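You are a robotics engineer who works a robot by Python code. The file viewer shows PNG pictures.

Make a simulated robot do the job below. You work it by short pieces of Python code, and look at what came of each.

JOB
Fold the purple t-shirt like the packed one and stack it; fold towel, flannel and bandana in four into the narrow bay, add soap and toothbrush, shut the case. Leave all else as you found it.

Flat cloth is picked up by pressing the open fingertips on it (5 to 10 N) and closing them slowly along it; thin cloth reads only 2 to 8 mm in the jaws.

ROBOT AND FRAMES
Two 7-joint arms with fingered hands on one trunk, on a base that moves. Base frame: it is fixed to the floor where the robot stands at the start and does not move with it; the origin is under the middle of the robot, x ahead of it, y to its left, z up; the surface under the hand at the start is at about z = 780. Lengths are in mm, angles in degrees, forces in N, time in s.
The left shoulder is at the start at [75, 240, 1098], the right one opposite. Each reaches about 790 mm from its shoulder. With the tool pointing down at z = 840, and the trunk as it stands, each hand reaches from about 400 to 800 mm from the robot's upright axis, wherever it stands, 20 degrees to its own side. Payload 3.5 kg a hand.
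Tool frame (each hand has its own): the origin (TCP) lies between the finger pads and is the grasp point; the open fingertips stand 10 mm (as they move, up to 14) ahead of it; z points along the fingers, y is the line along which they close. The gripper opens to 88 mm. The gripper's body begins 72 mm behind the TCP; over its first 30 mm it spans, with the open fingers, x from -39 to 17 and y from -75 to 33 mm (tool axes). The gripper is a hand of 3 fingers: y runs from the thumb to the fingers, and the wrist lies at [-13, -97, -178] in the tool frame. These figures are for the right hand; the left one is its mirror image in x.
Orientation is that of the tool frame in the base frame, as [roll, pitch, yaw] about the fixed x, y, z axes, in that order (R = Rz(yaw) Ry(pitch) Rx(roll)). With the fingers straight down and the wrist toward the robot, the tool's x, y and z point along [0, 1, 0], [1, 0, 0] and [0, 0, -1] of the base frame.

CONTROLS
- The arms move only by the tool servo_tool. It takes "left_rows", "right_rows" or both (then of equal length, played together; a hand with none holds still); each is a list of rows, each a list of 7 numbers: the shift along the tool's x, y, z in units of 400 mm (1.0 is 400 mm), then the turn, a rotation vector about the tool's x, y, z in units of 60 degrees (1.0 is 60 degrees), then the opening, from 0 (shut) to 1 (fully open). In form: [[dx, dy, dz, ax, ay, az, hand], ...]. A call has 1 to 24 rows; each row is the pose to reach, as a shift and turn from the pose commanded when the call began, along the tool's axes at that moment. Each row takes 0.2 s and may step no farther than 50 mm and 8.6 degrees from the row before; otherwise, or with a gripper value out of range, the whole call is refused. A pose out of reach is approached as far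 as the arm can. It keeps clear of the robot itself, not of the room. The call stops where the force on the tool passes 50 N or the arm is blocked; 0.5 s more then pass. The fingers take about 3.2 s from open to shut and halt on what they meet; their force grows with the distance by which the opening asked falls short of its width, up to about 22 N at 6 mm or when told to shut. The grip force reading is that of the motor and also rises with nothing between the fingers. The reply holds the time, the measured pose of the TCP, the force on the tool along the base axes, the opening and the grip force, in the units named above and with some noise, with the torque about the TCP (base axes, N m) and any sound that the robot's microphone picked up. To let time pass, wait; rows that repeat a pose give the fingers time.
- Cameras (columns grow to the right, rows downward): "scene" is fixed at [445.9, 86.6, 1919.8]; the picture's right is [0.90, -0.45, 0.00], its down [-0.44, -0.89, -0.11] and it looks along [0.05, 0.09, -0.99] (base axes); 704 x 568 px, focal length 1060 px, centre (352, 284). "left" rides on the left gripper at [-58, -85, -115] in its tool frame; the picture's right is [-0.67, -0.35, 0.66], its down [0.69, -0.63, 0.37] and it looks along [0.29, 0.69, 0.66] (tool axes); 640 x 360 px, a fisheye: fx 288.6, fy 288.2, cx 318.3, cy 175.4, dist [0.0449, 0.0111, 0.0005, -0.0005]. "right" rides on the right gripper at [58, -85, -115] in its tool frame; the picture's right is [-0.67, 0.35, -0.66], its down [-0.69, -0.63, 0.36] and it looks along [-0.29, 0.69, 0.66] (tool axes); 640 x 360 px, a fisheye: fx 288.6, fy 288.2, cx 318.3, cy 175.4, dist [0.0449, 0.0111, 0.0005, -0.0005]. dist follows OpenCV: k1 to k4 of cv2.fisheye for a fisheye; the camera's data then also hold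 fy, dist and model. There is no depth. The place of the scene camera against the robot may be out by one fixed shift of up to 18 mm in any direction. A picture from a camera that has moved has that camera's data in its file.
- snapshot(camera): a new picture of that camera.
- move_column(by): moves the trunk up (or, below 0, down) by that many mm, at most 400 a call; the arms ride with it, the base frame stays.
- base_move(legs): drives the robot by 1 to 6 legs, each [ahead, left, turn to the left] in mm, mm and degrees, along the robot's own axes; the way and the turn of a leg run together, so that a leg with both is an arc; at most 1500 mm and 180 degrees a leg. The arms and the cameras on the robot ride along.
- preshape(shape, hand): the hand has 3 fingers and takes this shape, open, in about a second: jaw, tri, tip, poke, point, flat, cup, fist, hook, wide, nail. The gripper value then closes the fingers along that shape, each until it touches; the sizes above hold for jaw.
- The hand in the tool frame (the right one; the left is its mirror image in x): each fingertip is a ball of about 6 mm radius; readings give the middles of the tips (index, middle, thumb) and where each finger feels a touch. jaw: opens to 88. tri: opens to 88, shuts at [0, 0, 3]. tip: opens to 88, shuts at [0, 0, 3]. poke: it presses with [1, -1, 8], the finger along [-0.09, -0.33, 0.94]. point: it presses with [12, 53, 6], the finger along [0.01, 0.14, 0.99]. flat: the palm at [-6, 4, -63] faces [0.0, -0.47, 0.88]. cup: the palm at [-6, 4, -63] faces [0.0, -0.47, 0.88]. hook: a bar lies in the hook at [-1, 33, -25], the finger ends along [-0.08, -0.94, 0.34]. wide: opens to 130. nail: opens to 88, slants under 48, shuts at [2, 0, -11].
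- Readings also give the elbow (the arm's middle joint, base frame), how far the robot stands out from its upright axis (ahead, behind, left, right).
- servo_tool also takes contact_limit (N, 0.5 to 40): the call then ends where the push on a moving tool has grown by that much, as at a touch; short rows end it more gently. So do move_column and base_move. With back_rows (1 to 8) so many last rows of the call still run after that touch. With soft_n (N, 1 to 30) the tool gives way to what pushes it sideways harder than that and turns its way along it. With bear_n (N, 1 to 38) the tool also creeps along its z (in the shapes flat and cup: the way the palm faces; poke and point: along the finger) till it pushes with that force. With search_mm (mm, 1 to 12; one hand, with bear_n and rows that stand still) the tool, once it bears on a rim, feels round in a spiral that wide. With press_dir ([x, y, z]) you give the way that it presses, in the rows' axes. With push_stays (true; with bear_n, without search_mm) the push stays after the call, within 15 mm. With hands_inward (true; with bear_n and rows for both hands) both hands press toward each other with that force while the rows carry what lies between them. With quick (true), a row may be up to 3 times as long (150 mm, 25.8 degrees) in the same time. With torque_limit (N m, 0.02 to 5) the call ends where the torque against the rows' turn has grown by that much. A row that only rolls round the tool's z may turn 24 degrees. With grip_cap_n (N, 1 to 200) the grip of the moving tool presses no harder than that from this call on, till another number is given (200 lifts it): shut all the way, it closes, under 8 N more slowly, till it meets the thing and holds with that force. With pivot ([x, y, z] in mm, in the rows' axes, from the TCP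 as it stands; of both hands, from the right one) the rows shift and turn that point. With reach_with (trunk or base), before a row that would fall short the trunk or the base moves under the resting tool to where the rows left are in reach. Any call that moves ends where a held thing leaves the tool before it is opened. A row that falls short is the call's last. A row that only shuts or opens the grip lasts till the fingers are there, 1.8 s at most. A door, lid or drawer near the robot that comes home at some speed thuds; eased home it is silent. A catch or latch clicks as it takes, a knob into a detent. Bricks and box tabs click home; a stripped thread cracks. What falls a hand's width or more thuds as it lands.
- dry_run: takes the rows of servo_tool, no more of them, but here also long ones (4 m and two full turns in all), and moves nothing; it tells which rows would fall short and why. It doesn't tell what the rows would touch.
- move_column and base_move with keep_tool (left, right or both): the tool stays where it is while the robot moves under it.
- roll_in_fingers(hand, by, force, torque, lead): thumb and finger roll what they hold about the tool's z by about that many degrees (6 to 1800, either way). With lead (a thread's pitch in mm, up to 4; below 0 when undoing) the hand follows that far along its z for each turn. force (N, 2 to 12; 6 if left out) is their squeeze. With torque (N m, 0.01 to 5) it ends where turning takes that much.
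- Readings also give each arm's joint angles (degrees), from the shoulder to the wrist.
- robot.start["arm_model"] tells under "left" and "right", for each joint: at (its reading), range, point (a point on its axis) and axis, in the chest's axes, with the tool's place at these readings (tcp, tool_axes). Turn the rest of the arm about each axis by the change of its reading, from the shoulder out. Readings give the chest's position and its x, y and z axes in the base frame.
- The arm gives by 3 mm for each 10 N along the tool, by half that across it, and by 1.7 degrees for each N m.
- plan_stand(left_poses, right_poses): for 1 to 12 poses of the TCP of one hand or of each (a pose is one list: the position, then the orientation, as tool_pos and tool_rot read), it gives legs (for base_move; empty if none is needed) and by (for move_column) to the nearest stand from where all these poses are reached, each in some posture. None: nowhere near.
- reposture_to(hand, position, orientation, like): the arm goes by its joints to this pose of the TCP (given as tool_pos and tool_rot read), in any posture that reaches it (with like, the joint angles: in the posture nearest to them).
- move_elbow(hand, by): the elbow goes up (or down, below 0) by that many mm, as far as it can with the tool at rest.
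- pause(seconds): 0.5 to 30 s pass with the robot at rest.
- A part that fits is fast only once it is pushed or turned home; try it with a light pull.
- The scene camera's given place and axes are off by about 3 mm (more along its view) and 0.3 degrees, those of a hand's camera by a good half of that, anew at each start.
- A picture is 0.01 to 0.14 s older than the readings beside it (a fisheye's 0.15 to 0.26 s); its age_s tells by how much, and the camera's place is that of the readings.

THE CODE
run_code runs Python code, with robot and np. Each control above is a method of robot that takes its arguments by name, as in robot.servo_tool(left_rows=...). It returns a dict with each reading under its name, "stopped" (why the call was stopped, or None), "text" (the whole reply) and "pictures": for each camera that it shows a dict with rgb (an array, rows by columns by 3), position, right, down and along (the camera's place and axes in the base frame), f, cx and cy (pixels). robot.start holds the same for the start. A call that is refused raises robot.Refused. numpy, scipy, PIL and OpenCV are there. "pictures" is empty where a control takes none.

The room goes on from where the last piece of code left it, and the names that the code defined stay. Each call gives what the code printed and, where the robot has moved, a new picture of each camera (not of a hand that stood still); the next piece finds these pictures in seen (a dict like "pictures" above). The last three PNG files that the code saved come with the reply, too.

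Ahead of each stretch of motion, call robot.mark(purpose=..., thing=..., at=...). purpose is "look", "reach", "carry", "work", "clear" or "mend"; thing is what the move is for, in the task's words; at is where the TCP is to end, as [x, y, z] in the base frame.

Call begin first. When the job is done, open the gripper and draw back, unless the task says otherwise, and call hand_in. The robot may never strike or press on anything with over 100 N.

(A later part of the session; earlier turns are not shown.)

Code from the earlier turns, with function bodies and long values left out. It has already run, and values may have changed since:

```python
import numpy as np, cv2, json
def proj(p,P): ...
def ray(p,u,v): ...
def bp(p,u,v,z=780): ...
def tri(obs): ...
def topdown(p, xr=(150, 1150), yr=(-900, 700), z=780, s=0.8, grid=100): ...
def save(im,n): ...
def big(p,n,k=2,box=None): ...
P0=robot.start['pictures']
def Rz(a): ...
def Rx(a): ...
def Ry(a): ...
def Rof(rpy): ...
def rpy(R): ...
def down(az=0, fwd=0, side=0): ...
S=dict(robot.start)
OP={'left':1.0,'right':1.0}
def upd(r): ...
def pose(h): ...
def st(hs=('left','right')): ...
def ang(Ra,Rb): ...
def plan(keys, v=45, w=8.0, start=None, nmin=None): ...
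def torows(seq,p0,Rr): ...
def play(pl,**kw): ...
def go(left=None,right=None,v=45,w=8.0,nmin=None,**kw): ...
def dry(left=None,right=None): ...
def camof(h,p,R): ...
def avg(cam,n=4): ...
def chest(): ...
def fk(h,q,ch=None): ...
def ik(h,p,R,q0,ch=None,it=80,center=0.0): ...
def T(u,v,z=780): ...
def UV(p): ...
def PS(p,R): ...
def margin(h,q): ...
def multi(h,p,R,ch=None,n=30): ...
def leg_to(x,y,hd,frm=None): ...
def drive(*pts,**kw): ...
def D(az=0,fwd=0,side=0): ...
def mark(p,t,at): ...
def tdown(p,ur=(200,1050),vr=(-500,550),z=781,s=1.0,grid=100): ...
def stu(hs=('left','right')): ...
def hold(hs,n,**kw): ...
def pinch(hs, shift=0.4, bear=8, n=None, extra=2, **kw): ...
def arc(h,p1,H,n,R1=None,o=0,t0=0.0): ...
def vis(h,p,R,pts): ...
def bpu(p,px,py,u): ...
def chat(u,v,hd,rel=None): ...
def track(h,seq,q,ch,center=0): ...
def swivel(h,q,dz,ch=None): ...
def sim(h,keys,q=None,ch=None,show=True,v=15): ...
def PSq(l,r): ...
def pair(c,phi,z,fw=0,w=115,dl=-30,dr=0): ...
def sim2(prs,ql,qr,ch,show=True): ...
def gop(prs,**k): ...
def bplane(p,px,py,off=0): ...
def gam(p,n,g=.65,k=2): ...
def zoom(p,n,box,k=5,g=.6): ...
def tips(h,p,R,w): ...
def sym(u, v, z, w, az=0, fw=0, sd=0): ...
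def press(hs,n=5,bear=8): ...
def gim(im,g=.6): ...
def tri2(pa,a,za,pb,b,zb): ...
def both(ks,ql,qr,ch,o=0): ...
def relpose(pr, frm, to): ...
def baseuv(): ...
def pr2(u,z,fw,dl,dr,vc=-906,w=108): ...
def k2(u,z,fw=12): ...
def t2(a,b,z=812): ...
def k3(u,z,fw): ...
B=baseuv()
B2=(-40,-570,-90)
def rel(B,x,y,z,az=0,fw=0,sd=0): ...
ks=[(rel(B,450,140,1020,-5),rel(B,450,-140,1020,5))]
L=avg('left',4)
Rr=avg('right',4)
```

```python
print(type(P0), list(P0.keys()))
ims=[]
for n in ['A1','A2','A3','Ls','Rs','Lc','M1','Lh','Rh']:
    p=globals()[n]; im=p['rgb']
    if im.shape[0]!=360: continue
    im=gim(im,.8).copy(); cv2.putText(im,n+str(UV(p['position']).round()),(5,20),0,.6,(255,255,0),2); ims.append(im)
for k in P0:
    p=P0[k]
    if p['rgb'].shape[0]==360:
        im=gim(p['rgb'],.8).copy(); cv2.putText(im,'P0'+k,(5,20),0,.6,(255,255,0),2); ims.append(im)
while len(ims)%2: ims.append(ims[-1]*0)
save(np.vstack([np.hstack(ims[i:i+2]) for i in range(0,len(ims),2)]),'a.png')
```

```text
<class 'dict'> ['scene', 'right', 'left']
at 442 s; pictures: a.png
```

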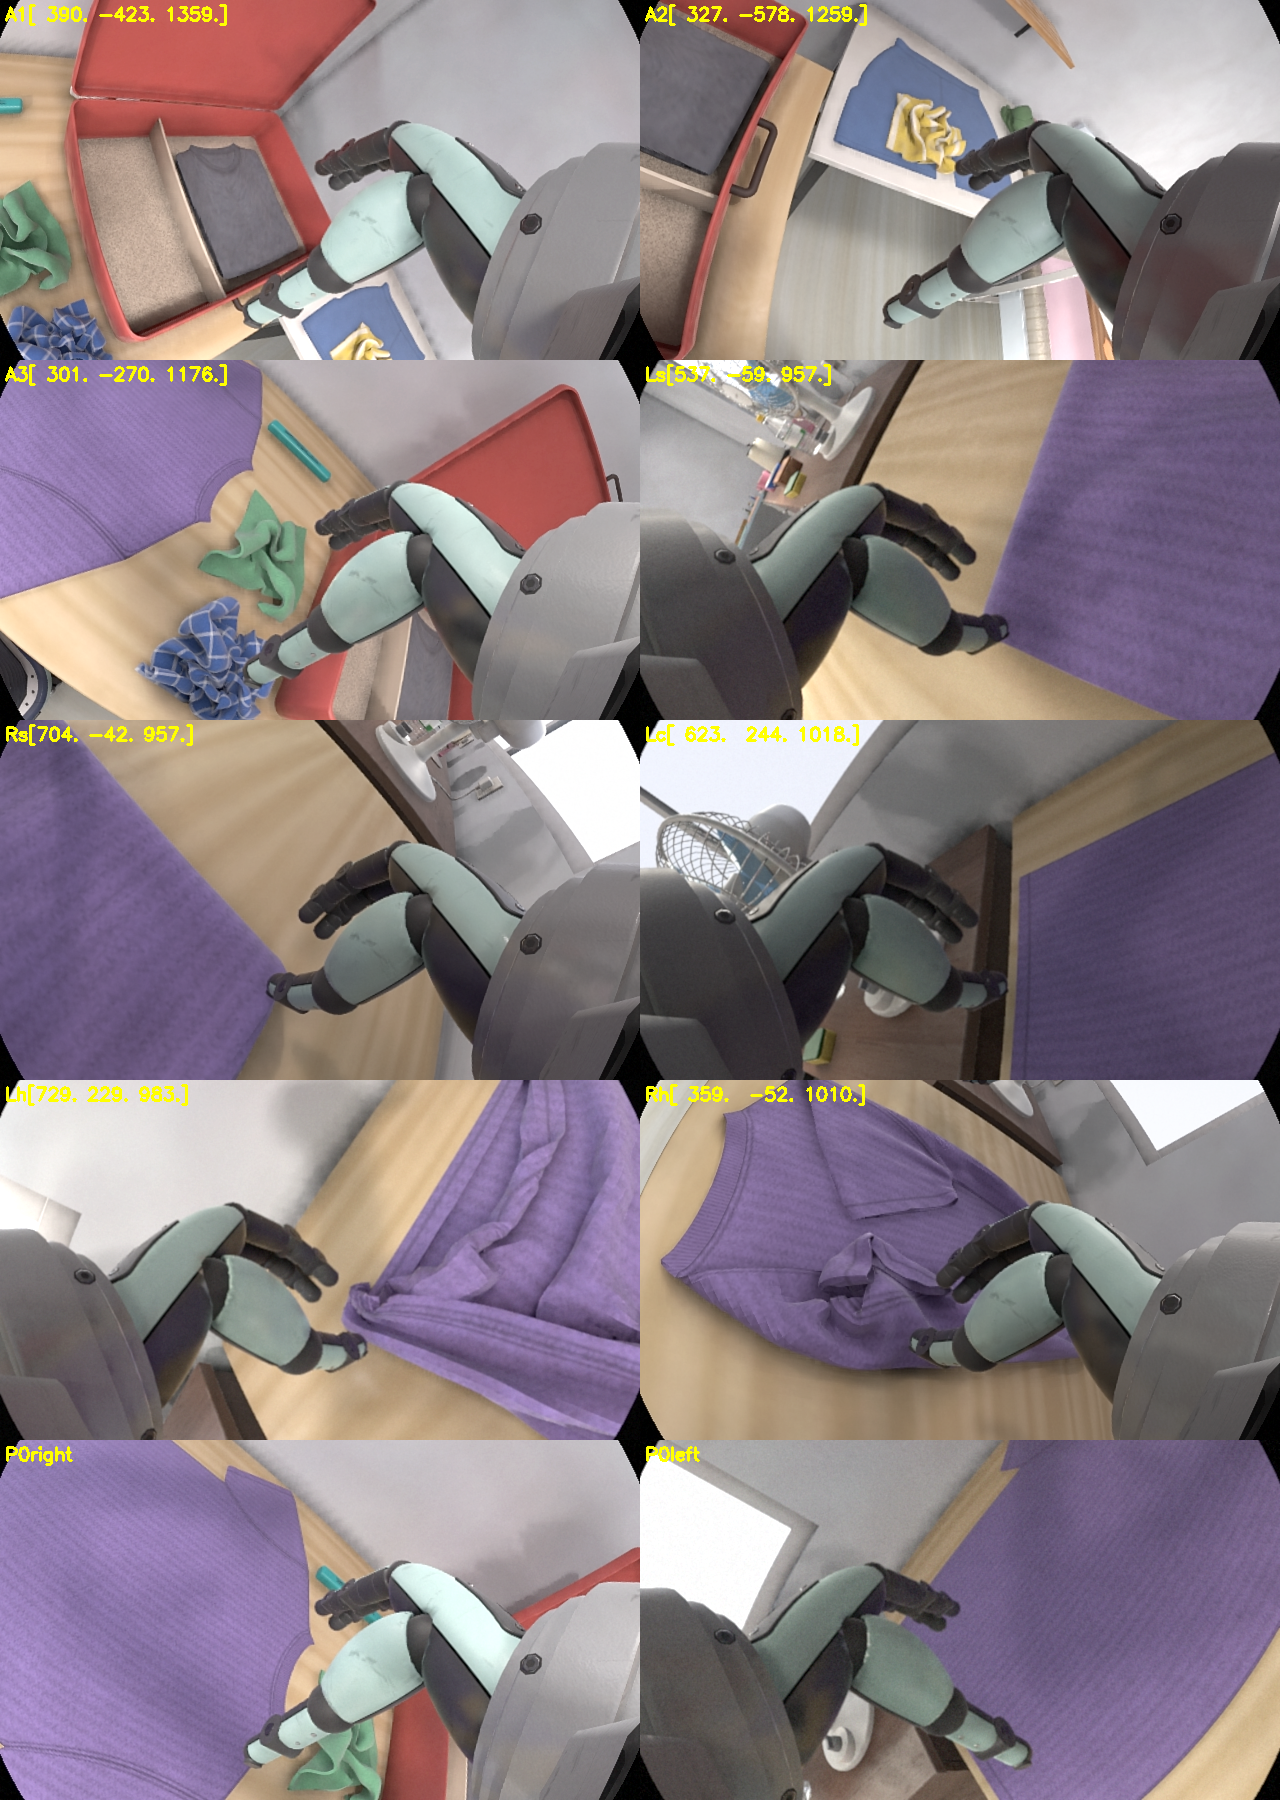

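```python
L=avg('left',6); Rr=avg('right',6)
zoom(L,'a.png',(395,45,615,285),5,0.9); zoom(Rr,'b.png',(15,65,260,275),5,0.9)
save(np.hstack([gim(tdown(p,(-200,130),(-1260,-950),770,2.2,50),.9) for p in (L,Rr)]),'c.png')
```

```text
at 442 s; pictures: a.png, b.png, c.png
```

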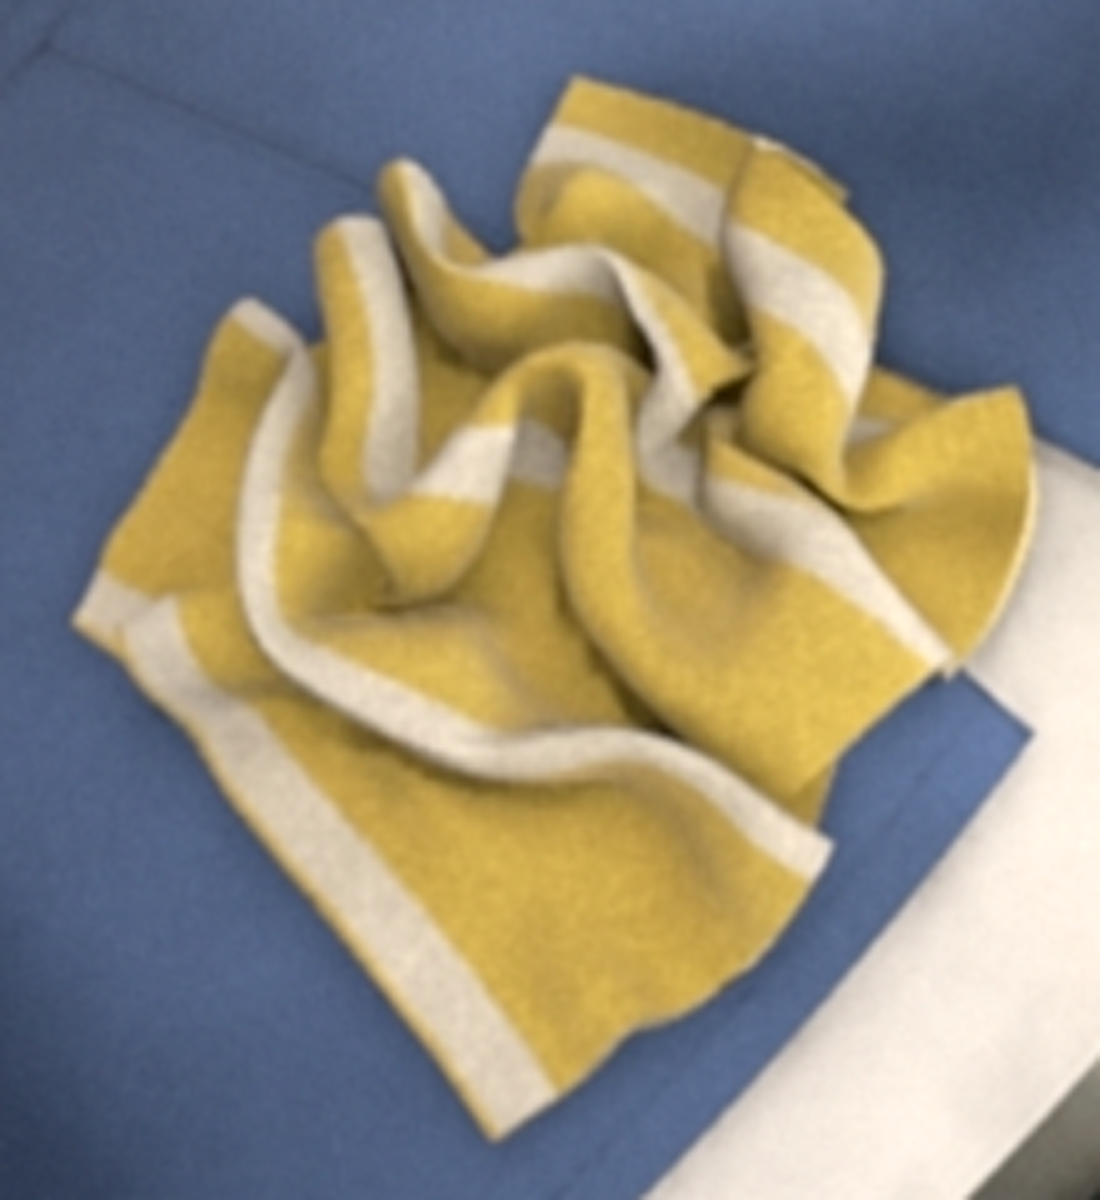

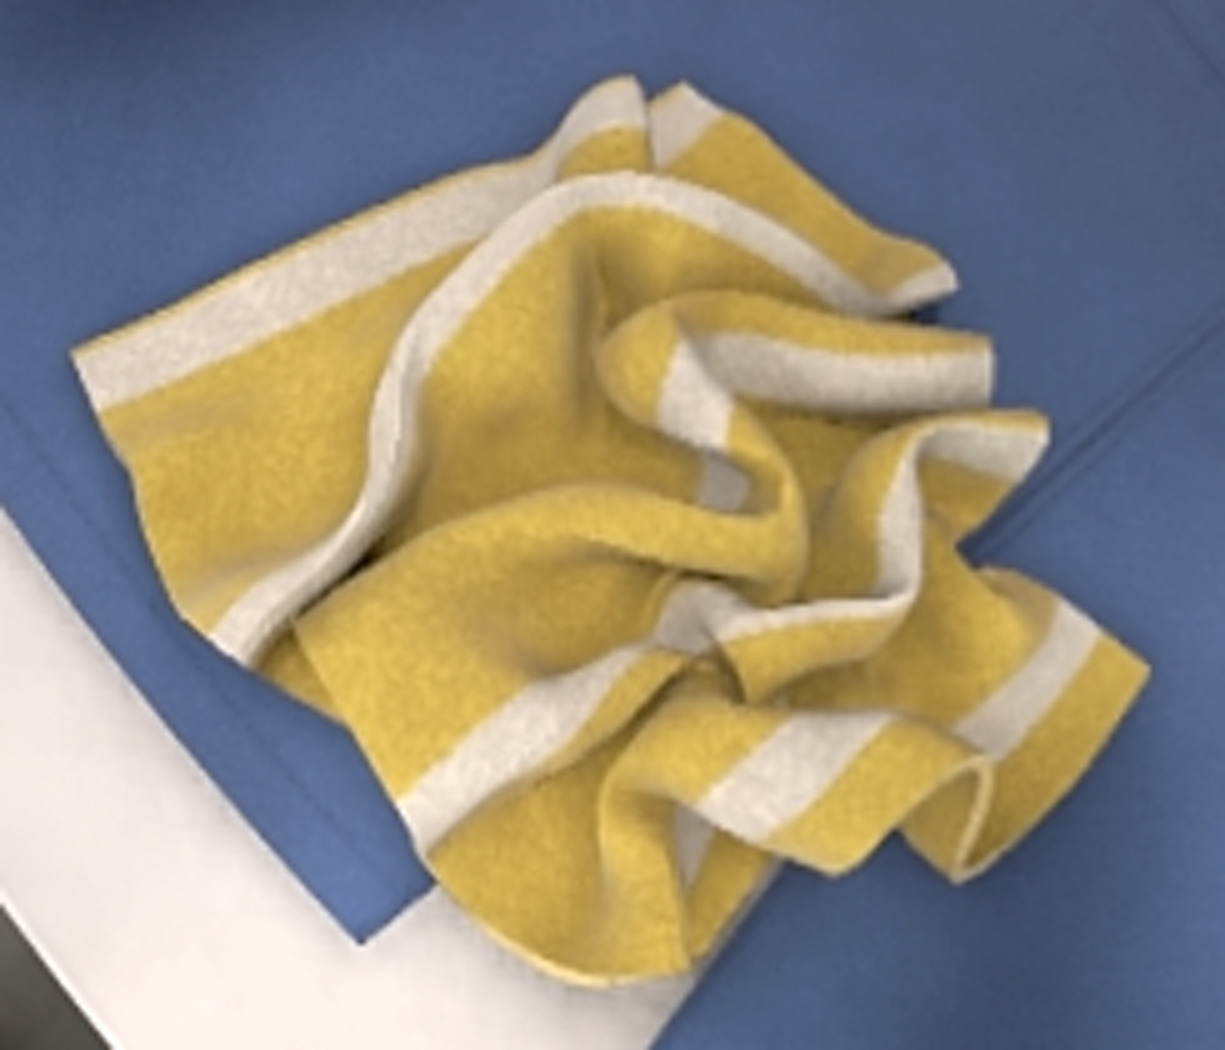

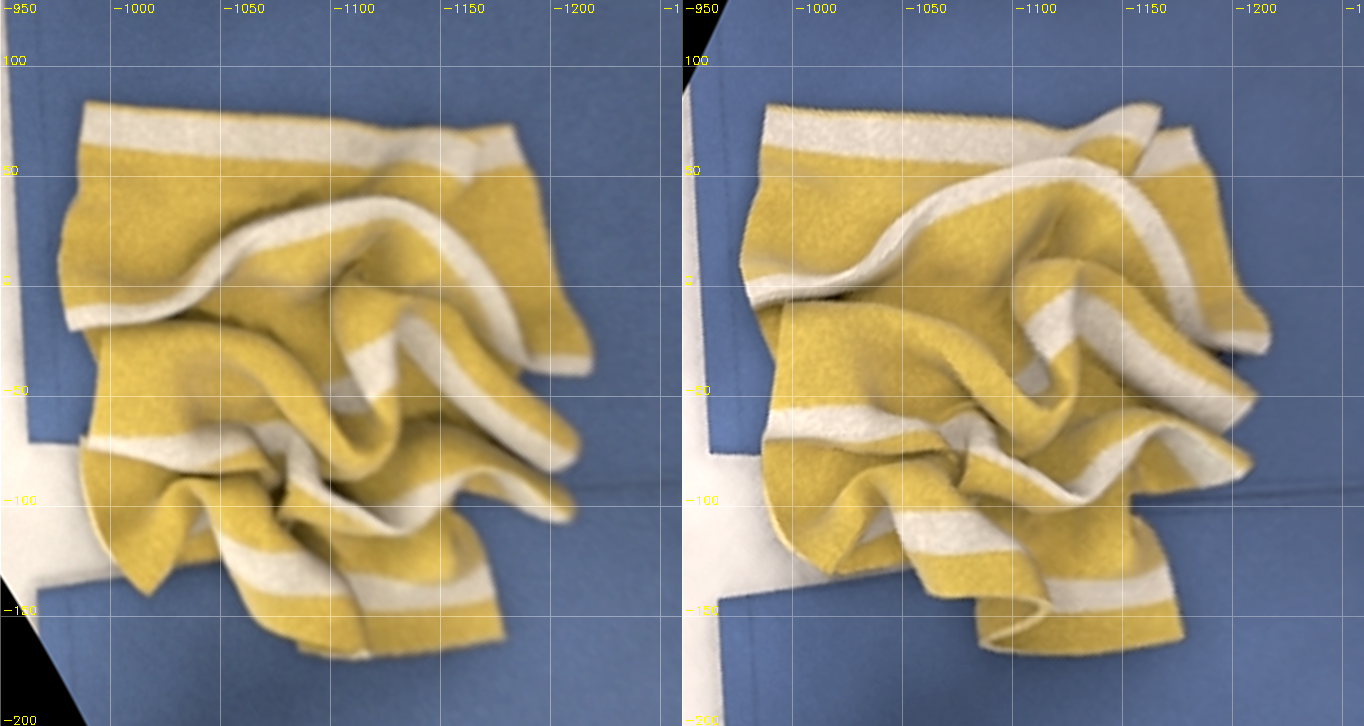

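```python
RL,RR=D(-165),D(-12)
ql=sim('left',[(T(42,-1178,840),RL,.3),(T(42,-1178,776),RL,.3),(T(80,-1150,950),D(-150),0),(T(130,-1080,1120),D(-140),0)])
qr=sim('right',[(T(-135,-1156,840),RR,.3),(T(-135,-1156,776),RR,.3),(T(-170,-1150,950),D(-28),0),(T(-210,-1080,1120),D(-38),0)])
```

```text
left [   42. -1178.   840.] q [ 79.  40. -63.  68. 120. -68. -24.] err 0 elb [ 301. -929. 1038.] minz 1038 wr [  139. -1165.  1018.]
  left [   42. -1178.   776.] q [ 74.  35. -63.  61. 117. -63. -31.] err 0 elb [ 286. -924. 1004.] minz 1004 wr [  139. -1165.   954.]
  left [   80. -1150.   950.] q [ 87.  58. -64.  90. 117. -67.   5.] err 0 elb [ 365. -902. 1111.] minz 1012 wr [  170. -1112.  1128.]
  left [  130. -1080.  1120.] q [105.  76. -62. 102. 133. -83.  26.] err 0 elb [ 410. -840. 1205.] minz 1119 wr [  212. -1027.  1298.]
  right [ -135. -1156.   840.] q [ 75.  49. -62.  80. 118. -66. -21.] err 0 elb [-420. -932. 1039.] minz 1039 wr [ -232. -1148.  1018.]
  right [ -135. -1156.   776.] q [ 70.  45. -62.  74. 115. -61. -28.] err 0 elb [-408. -926. 1004.] minz 1003 wr [ -232. -1148.   954.]
  right [ -170. -1150.   950.] q [ 84.  63. -62.  93. 117. -67.   5.] err 0 elb [-464. -912. 1110.] minz 1012 wr [ -262. -1116.  1128.]
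  right [ -210. -1080.  1120.] q [103.  80. -60. 105. 133. -83.  28.] err 0 elb [-502. -856. 1202.] minz 1117 wr [ -294. -1030.  1298.]
at 442 s; pictures: none, as the robot has not moved
```

```python
mark('reach','towel',T(-46,-1167,778))
go(left=[(T(60,-1150,900),D(-150),.32),(T(42,-1178,830),RL,.3)],right=[(T(-145,-1135,900),D(-27),.32),(T(-135,-1156,830),RR,.3)],v=[35,25]); stu()
L0,R0=L,Rr
L=avg('left',4); Rr=avg('right',4)
save(np.hstack([gim(tdown(p,(-200,130),(-1260,-1050),768,3,20),.9) for p in (L,Rr)]),'c.png')
```

```text
t 445.9 stopped None
  left uvz [   41.9 -1179.4   829.8] az -164.8 z [ 0. -0. -1.] F [-1.3, 0.0, 1.2] w 26.9 g 0.1 q [ 78  40 -61  68 117 -68 -23] elb [ 302. -926. 1030.]
  right uvz [ -135.8 -1156.7   829.8] az -12.2 z [ 0.  0. -1.] F [0.6, -2.3, -0.5] w 26.9 g 0.0 q [ 73  49 -60  81 116 -66 -20] elb [-421. -928. 1030.]
at 446 s; pictures: scene, right, left, c.png
```

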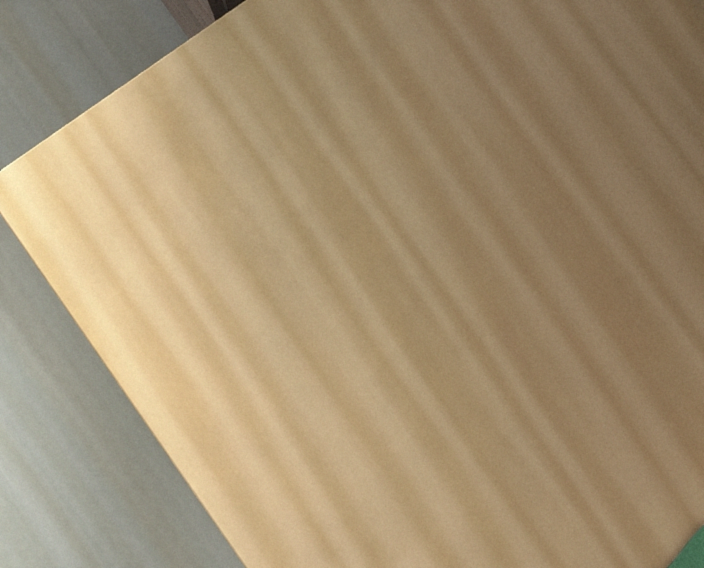

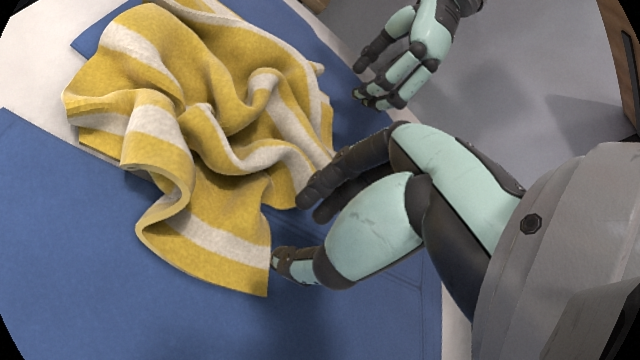

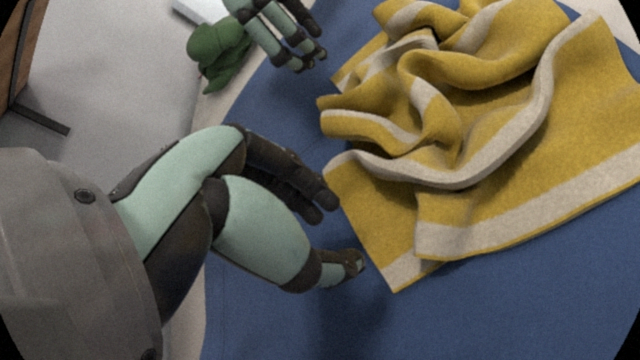

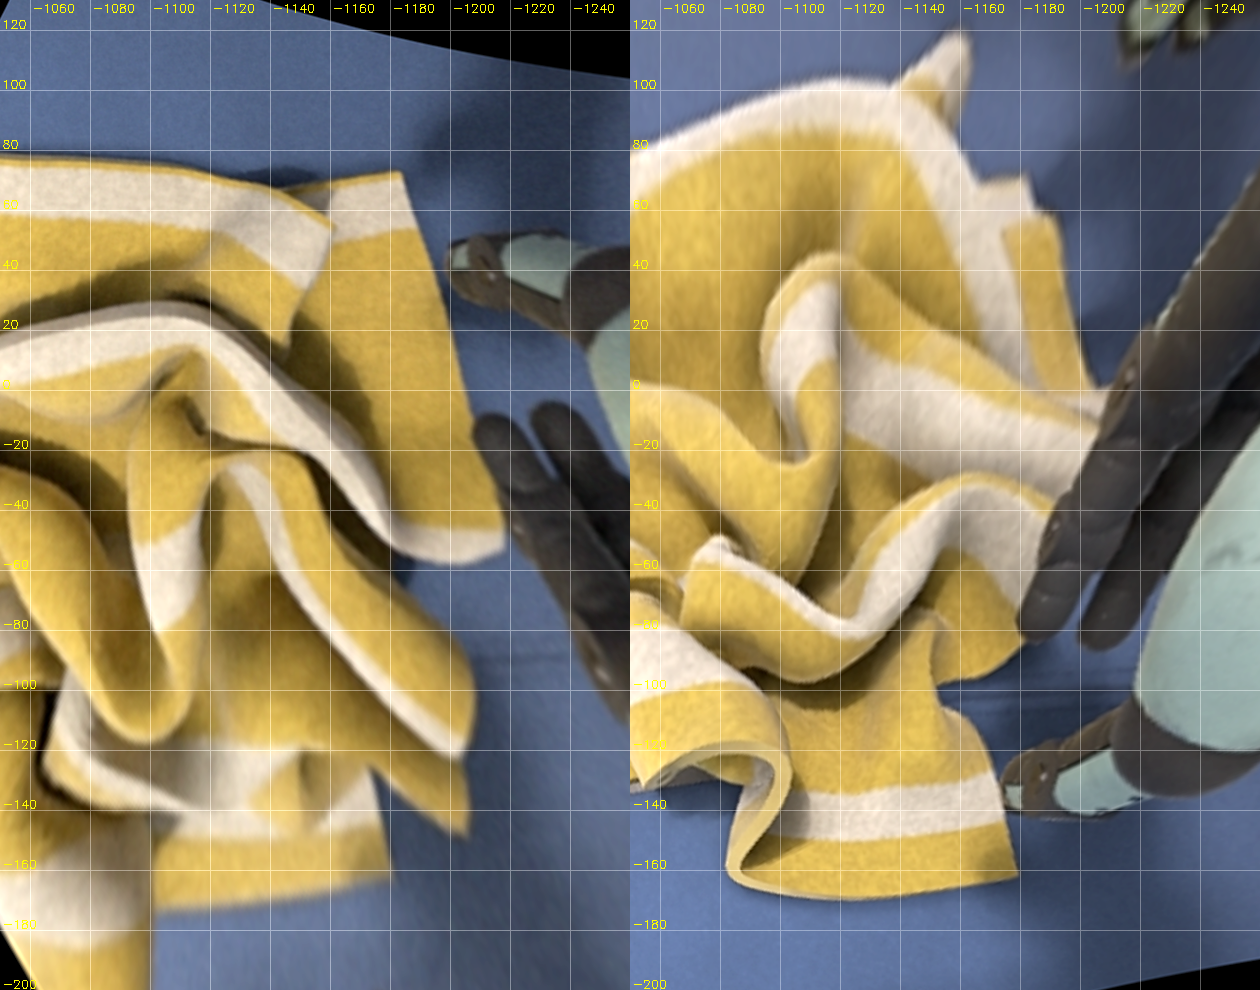

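```python
zoom(L,'a.png',(150,0,290,110),8,0.7)
go(left=[(T(43,-1177,783),RL,.3)],right=[(T(-138,-1158,783),RR,.3)],v=20)
press(['left','right'],6,6); stu()
pinch(['left','right'],0.0,bear=6); stu()
mark('carry','towel',T(-46,-1150,880))
go(left=[(T(45,-1172,810),RL,0),(T(62,-1150,870),D(-160),0)],right=[(T(-140,-1155,810),RR,0),(T(-157,-1145,870),D(-17),0)],v=[12,20]); stu()
```

```text
t 448.7 stopped None
  left uvz [   43.  -1176.8   778.6] az -165.3 z [ 0.  0. -1.] F [-2.4, 0.3, 1.9] w 26.9 g 0.0 q [ 73  36 -61  64 115 -65 -29] elb [ 293. -921. 1002.]
  right uvz [ -138.  -1158.5   775.9] az -11.7 z [-0. -0. -1.] F [-0.5, -2.2, 2.4] w 27.2 g 0.1 q [ 68  45 -60  75 113 -63 -27] elb [-410. -924. 1000.]
STOPPED: stopped in row 9 (right hand): the held thing left the tool; the commanded pose is now the measured one
t 454.2 stopped stopped in row 9 (right hand): the held thing left the tool; the commanded pose is now the measured one
  left uvz [   42.6 -1176.8   773.7] az -165.4 z [ 0.  0. -1.] F [-0.4, 0.7, 6.6] w 4.8 g 21.5 q [ 73  36 -61  63 115 -65 -30] elb [ 290. -920.  998.]
  right uvz [ -137.2 -1157.9   774.5] az -11.8 z [-0.   -0.01 -1.  ] F [0.0, -3.3, 6.7] w 0.0 g 0.1 q [ 68  45 -60  75 113 -63 -27] elb [-410. -923.  999.]
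Traceback (most recent call last):
  File "code135", line 6, in <module>
    go(left=[(T(45,-1172,810),RL,0),(T(62,-1150,870),D(-160),0)],right=[(T(-140,-1155,810),RR,0),(T(-157,-1145,870),D(-17),0)],v=[12,20]); stu()
                                                     ~^^^^^^
  File "code16", line 14, in D
    def D(az=0,fwd=0,side=0): return down(az+TA,fwd,side)
                                     ~~~~^^^^^^^^^^^^^^^^
  File "code3", line 11, in down
    return Rz(az)@Ry(-fwd)@Rx(side)@R0
           ~~~~~~~~~~~~~~~~~~~~~~~~^~~
ValueError: matmul: Input operand 1 does not have enough dimensions (has 0, gufunc core with signature (n?,k),(k,m?)->(n?,m?) requires 1)
at 454 s; pictures: scene, right, left, a.png
```

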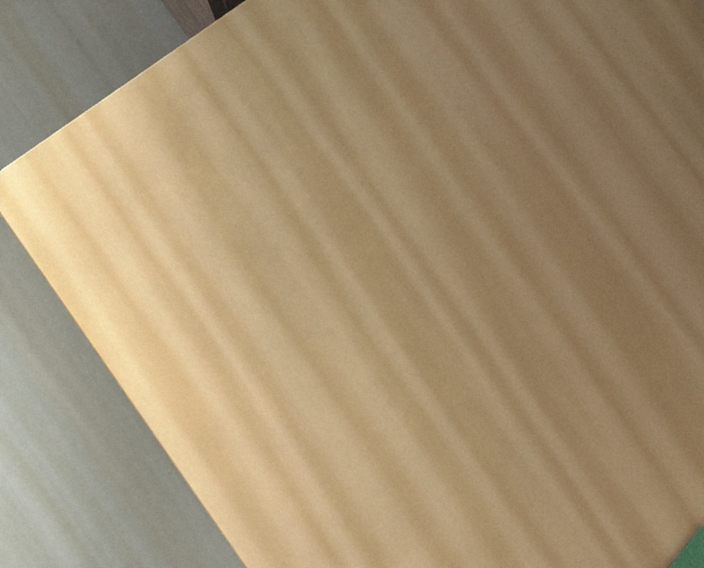

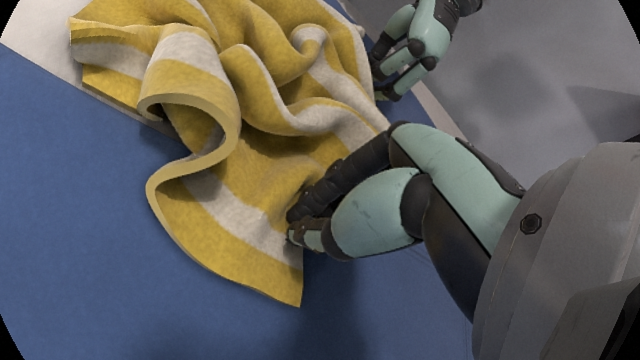

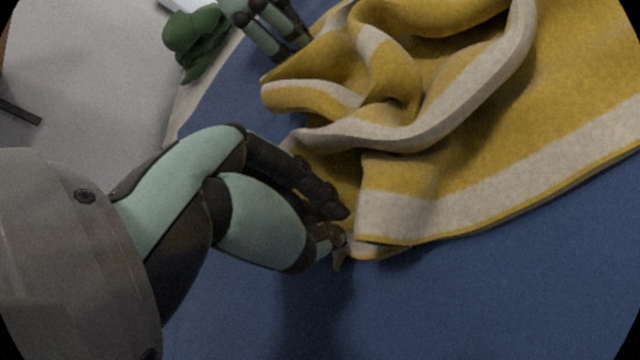

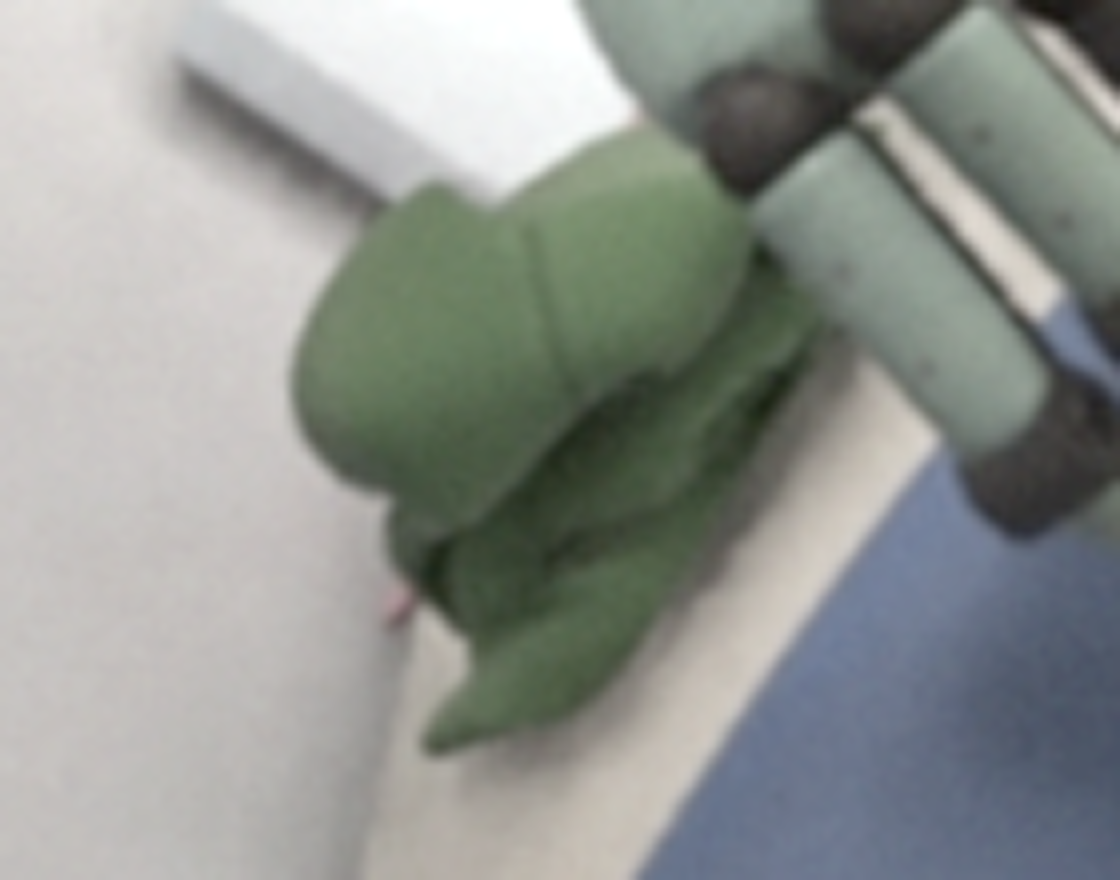

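```python
TW_L,TW_R=L0,R0
R0=np.array([[0.,1,0],[1,0,0],[0,0,-1]])
print(np.round(D(-12)-RR,4).max())
OP['left']=0
mark('mend','towel',T(-135,-1158,774))
go(right=[(T(-136,-1158,783),RR,0.05),(T(-134,-1158,783),RR,.38),(T(-134,-1158,775),RR,.38)],v=10,nmin=[1,6,1])
press(['right'],6,8); stu(['right'])
pinch(['right'],0.0,bear=8); stu()
```

```text
0.0
t 459.3 stopped None
  right uvz [ -133.9 -1157.6   773.7] az -11.7 z [ 0.  0. -1.] F [-0.3, -3.0, 7.4] w 34.3 g 0.1 q [ 68  44 -60  74 113 -63 -27] elb [-407. -924.  997.]
t 463.0 stopped None
  left uvz [   42.5 -1176.3   774.2] az -165.3 z [ 0.  0. -1.] F [0.1, 0.2, 4.8] w 4.1 g 22.0 q [ 73  35 -61  63 114 -65 -30] elb [ 290. -920.  999.]
  right uvz [ -133.5 -1156.8   772.4] az -11.7 z [ 0.01  0.   -1.  ] F [0.4, -0.1, 9.1] w 9.2 g 22.2 q [ 68  44 -59  74 113 -63 -27] elb [-407. -923.  996.]
at 463 s; pictures: scene, right
```

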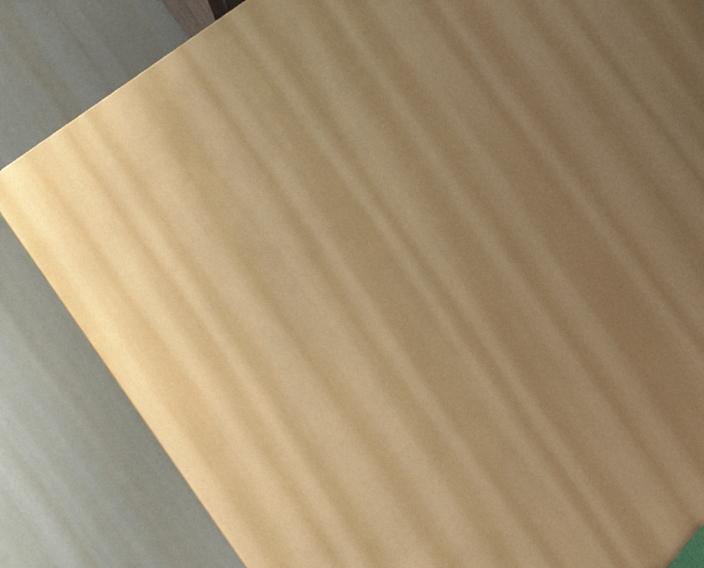

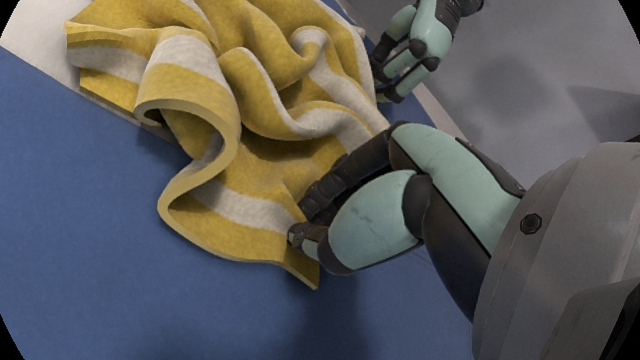

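```python
mark('carry','towel',T(-46,-1150,850))
go(left=[(T(45,-1172,805),RL,0),(T(60,-1155,850),D(-160),0)],right=[(T(-136,-1154,805),RR,0),(T(-152,-1145,850),D(-17),0)],v=[12,20]); stu()
```

```text
t 464.7 stopped None
  left uvz [   59.7 -1156.    849.6] az -160.0 z [ 0.  0. -1.] F [0.3, 1.1, 2.5] w 3.7 g 22.1 q [ 76  47 -61  82 113 -66 -12] elb [ 340. -910. 1040.]
  right uvz [ -152.6 -1145.4   847. ] az -17.1 z [-0.01 -0.   -1.  ] F [-0.8, -1.8, 2.2] w 7.5 g 22.5 q [ 72  54 -59  88 113 -65 -11] elb [-444. -916. 1041.]
at 465 s; pictures: scene, right, left
```

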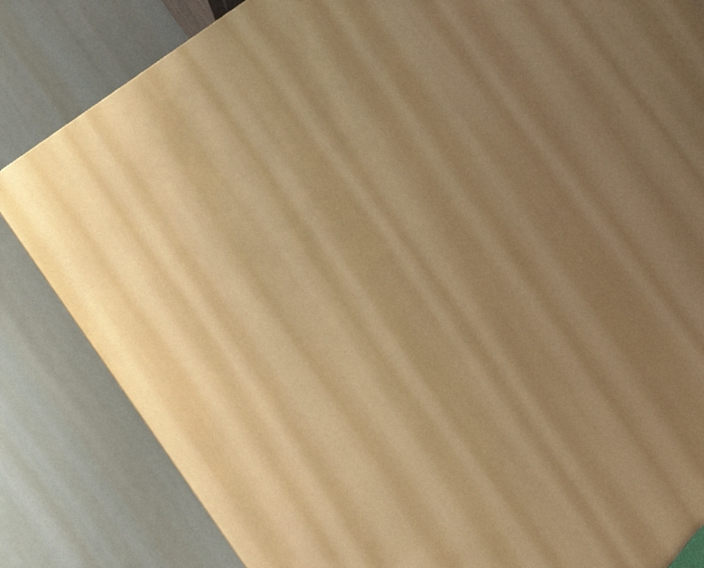

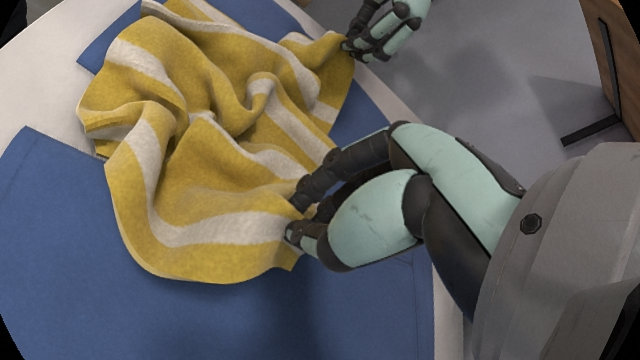

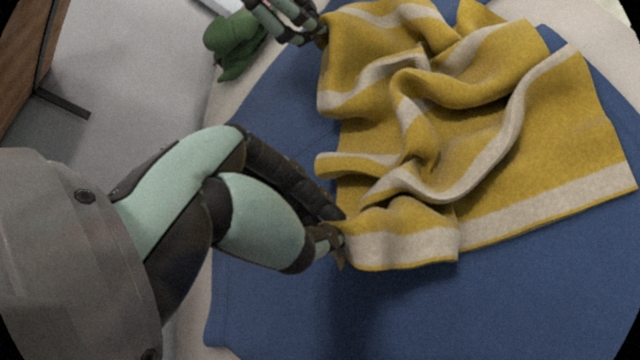

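```python
mark('carry','towel',T(-40,-1090,1130))
go(left=[(T(100,-1110,980),D(-155),0),(T(130,-1090,1130),D(-150),0)],right=[(T(-185,-1105,980),D(-23),0),(T(-210,-1095,1130),D(-27),0)],v=28); stu()
L=avg('left',3); Rr=avg('right',3); gam(L,'a.png',.8); gam(Rr,'b.png',.8)
```

```text
t 468.2 stopped None
  left uvz [  130.6 -1089.3  1129.4] az -150.3 z [-0. -0. -1.] F [-3.3, 0.7, 2.6] w 3.7 g 21.6 q [102  72 -56  95 140 -90  16] elb [ 402. -855. 1194.]
  right uvz [ -210.6 -1094.   1129.7] az -27.1 z [ 0.01  0.   -1.  ] F [0.6, -1.9, 0.1] w 7.5 g 22.0 q [ 99  75 -53  97 141 -91  16] elb [-489. -874. 1189.]
at 469 s; pictures: scene, right, left, a.png, b.png
```

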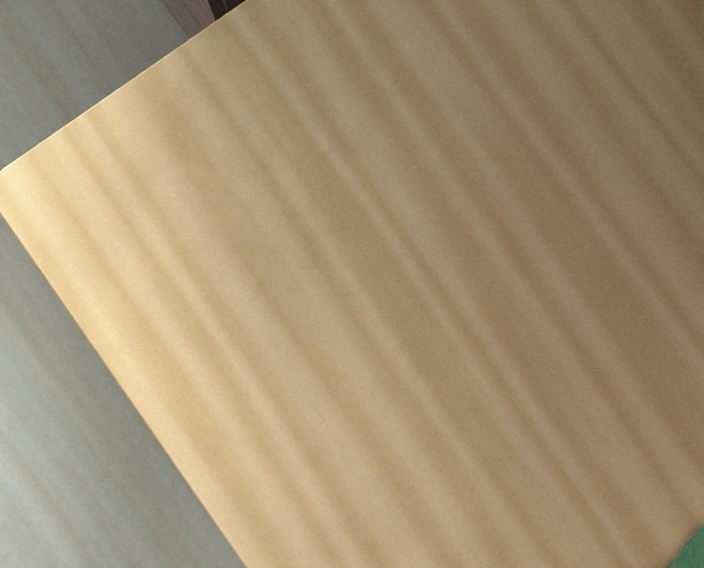

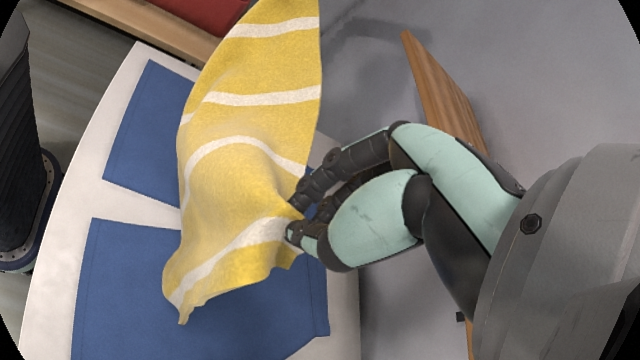

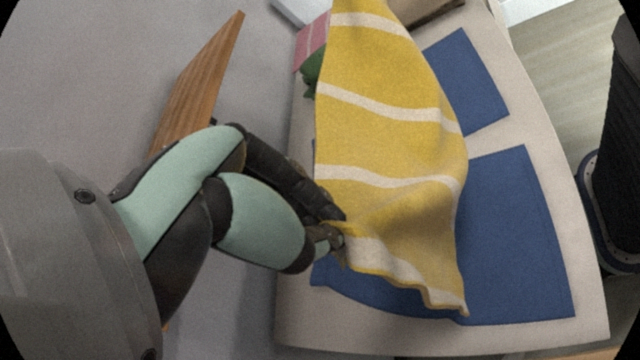

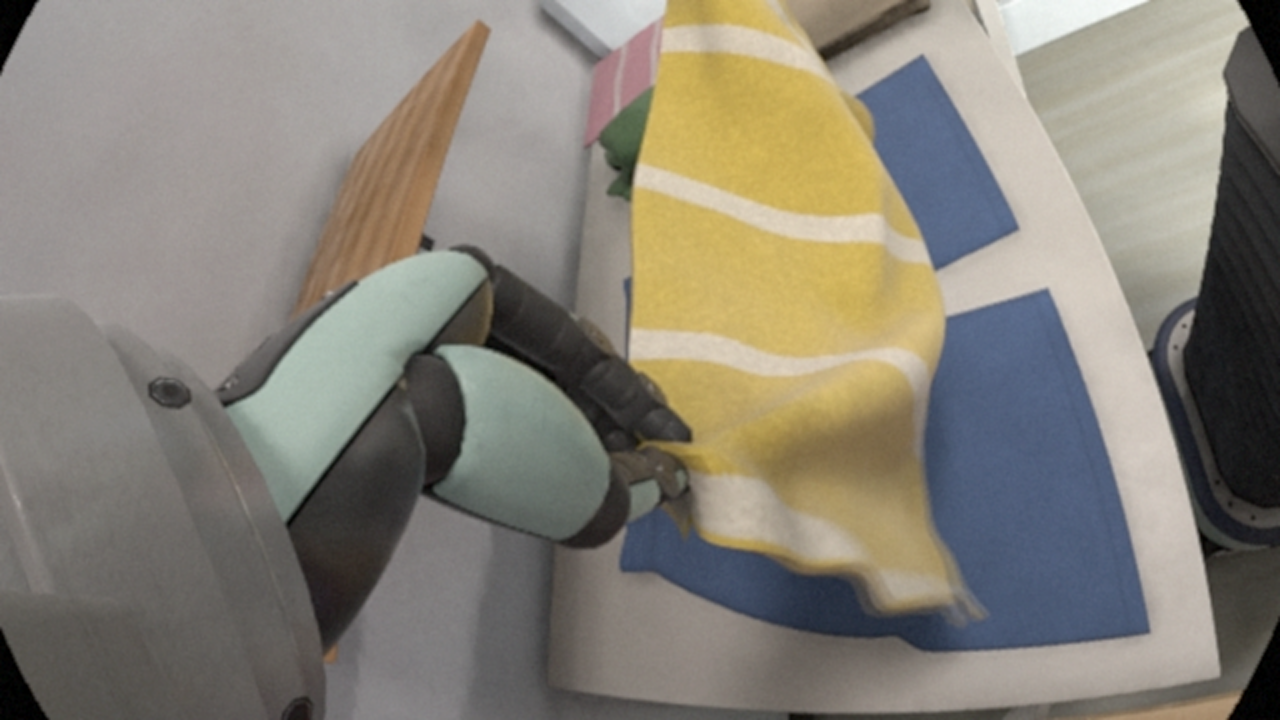

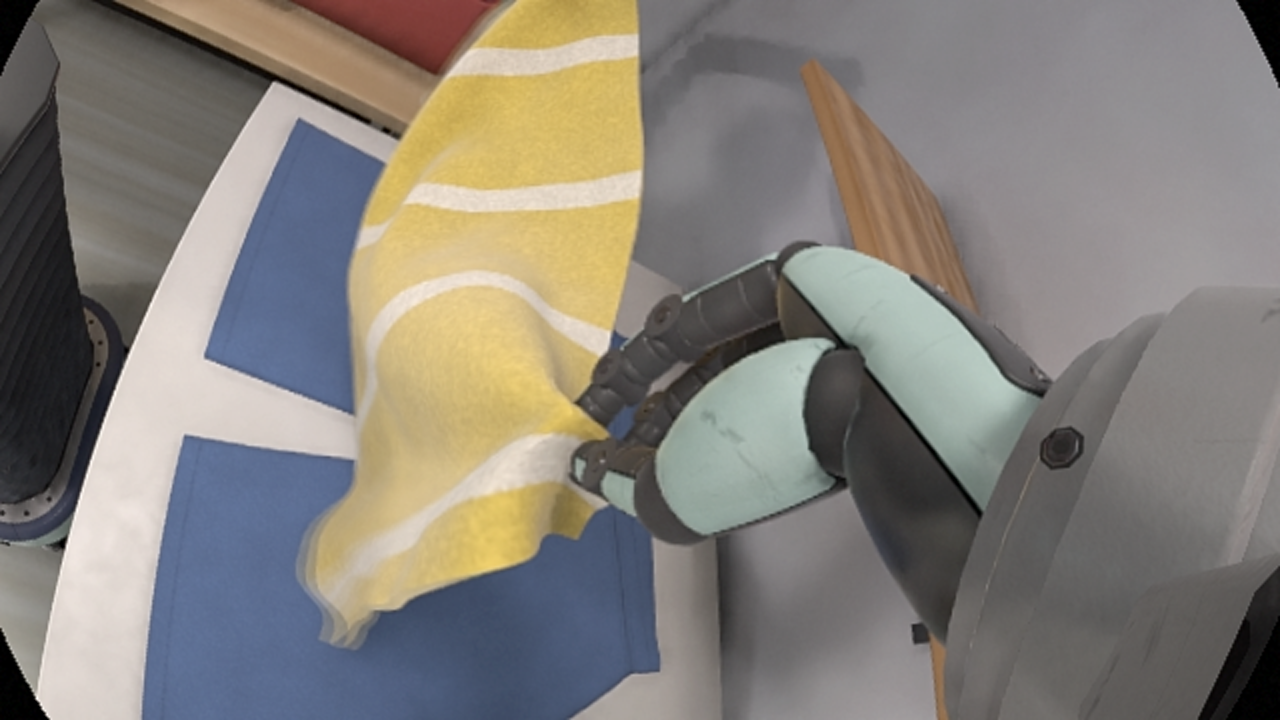

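```python
L=avg('left',2); Rr=avg('right',2)
P=[]
for n,a,b in [('s2',(631,345),(637,47)),('s3',(636,177),(640,185)),('s4',(662,40),(609,345))]:
    X,res=tri([(L,a[0]/2,a[1]/2),(Rr,b[0]/2,b[1]/2)]); print(n,UV(X).round(),res); P.append(X)
P=[pose('left')[0]]+P+[pose('right')[0]]; print([round(np.linalg.norm(P[i+1]-P[i])) for i in range(4)])
save(np.vstack([np.hstack([gim(tdown(p,(-1900,-400),(-1750,-900),z,.42,100),.9) for p in (L,TW_R)]) for z in (762,520)]),'a.png')
```

```text
s2 [   69. -1132.  1096.] [0.3 0.3]
s3 [  -40. -1145.  1084.] [0.1 0.1]
s4 [ -147. -1124.  1088.] [0.2 0.2]
[82, 111, 109, 82]
at 472 s; pictures: a.png
```

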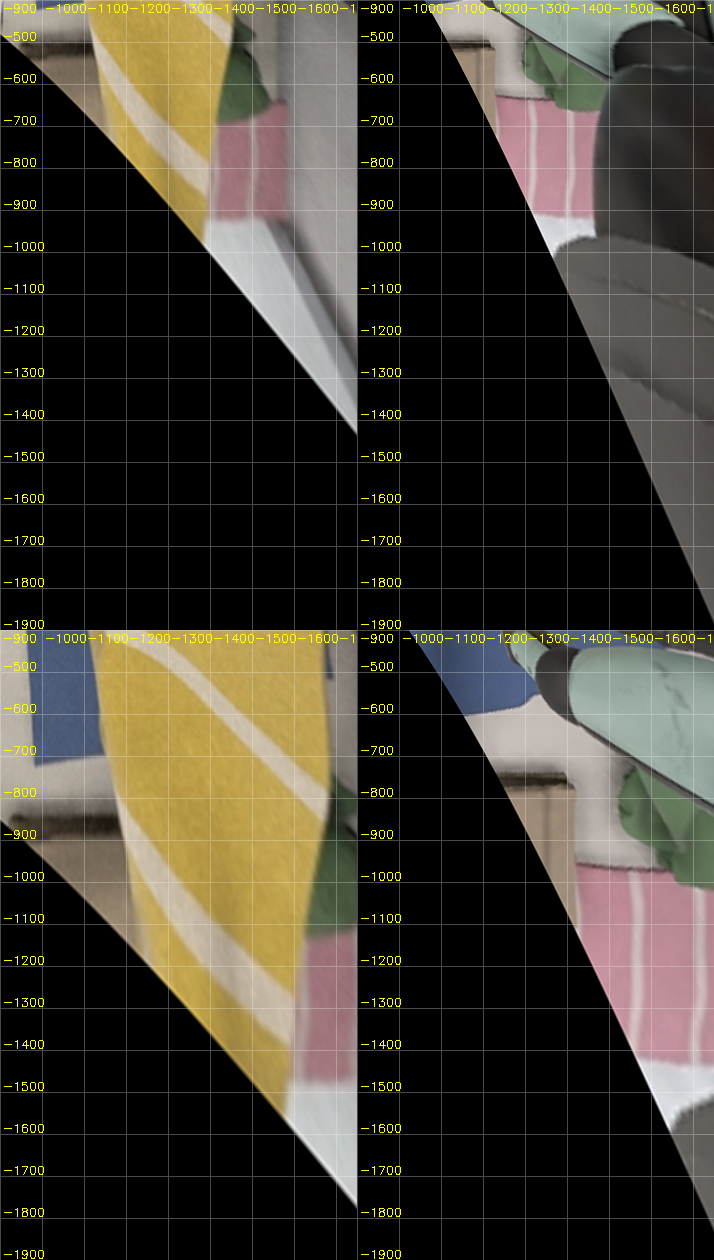

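```python
B=baseuv()
mark('carry','towel',T(540,40,1150))
go(left=[rel(B,520,187,1150,-65)+(0,)],right=[rel(B,520,-187,1150,65)+(0,)],v=15)
drive((-35,-170,-85)); stu()
L=avg('left',6); Rr=avg('right',2); gam(L,'a.png',.8)
save(gim(tdown(L,(-1200,-300),(-1700,-800),762,1,100),.9),'b.png')
```

```text
base uv [ -35.7 -163.1] -85.0 None
t 476.6 stopped None
  left uvz [ 192.9 -664.9 1150.4] az -150.0 z [ 0. -0. -1.] F [-3.4, 1.1, 2.5] w 3.7 g 21.8 q [103  74 -54  92 147 -96  12] elb [ 432. -416. 1200.]
  right uvz [-179.4 -696.5 1150.6] az -20.2 z [ 0. -0. -1.] F [0.1, -1.3, 1.1] w 7.5 g 21.7 q [101  74 -52  92 146 -97  13] elb [-458. -495. 1196.]
at 477 s; pictures: scene, right, left, a.png, b.png
```

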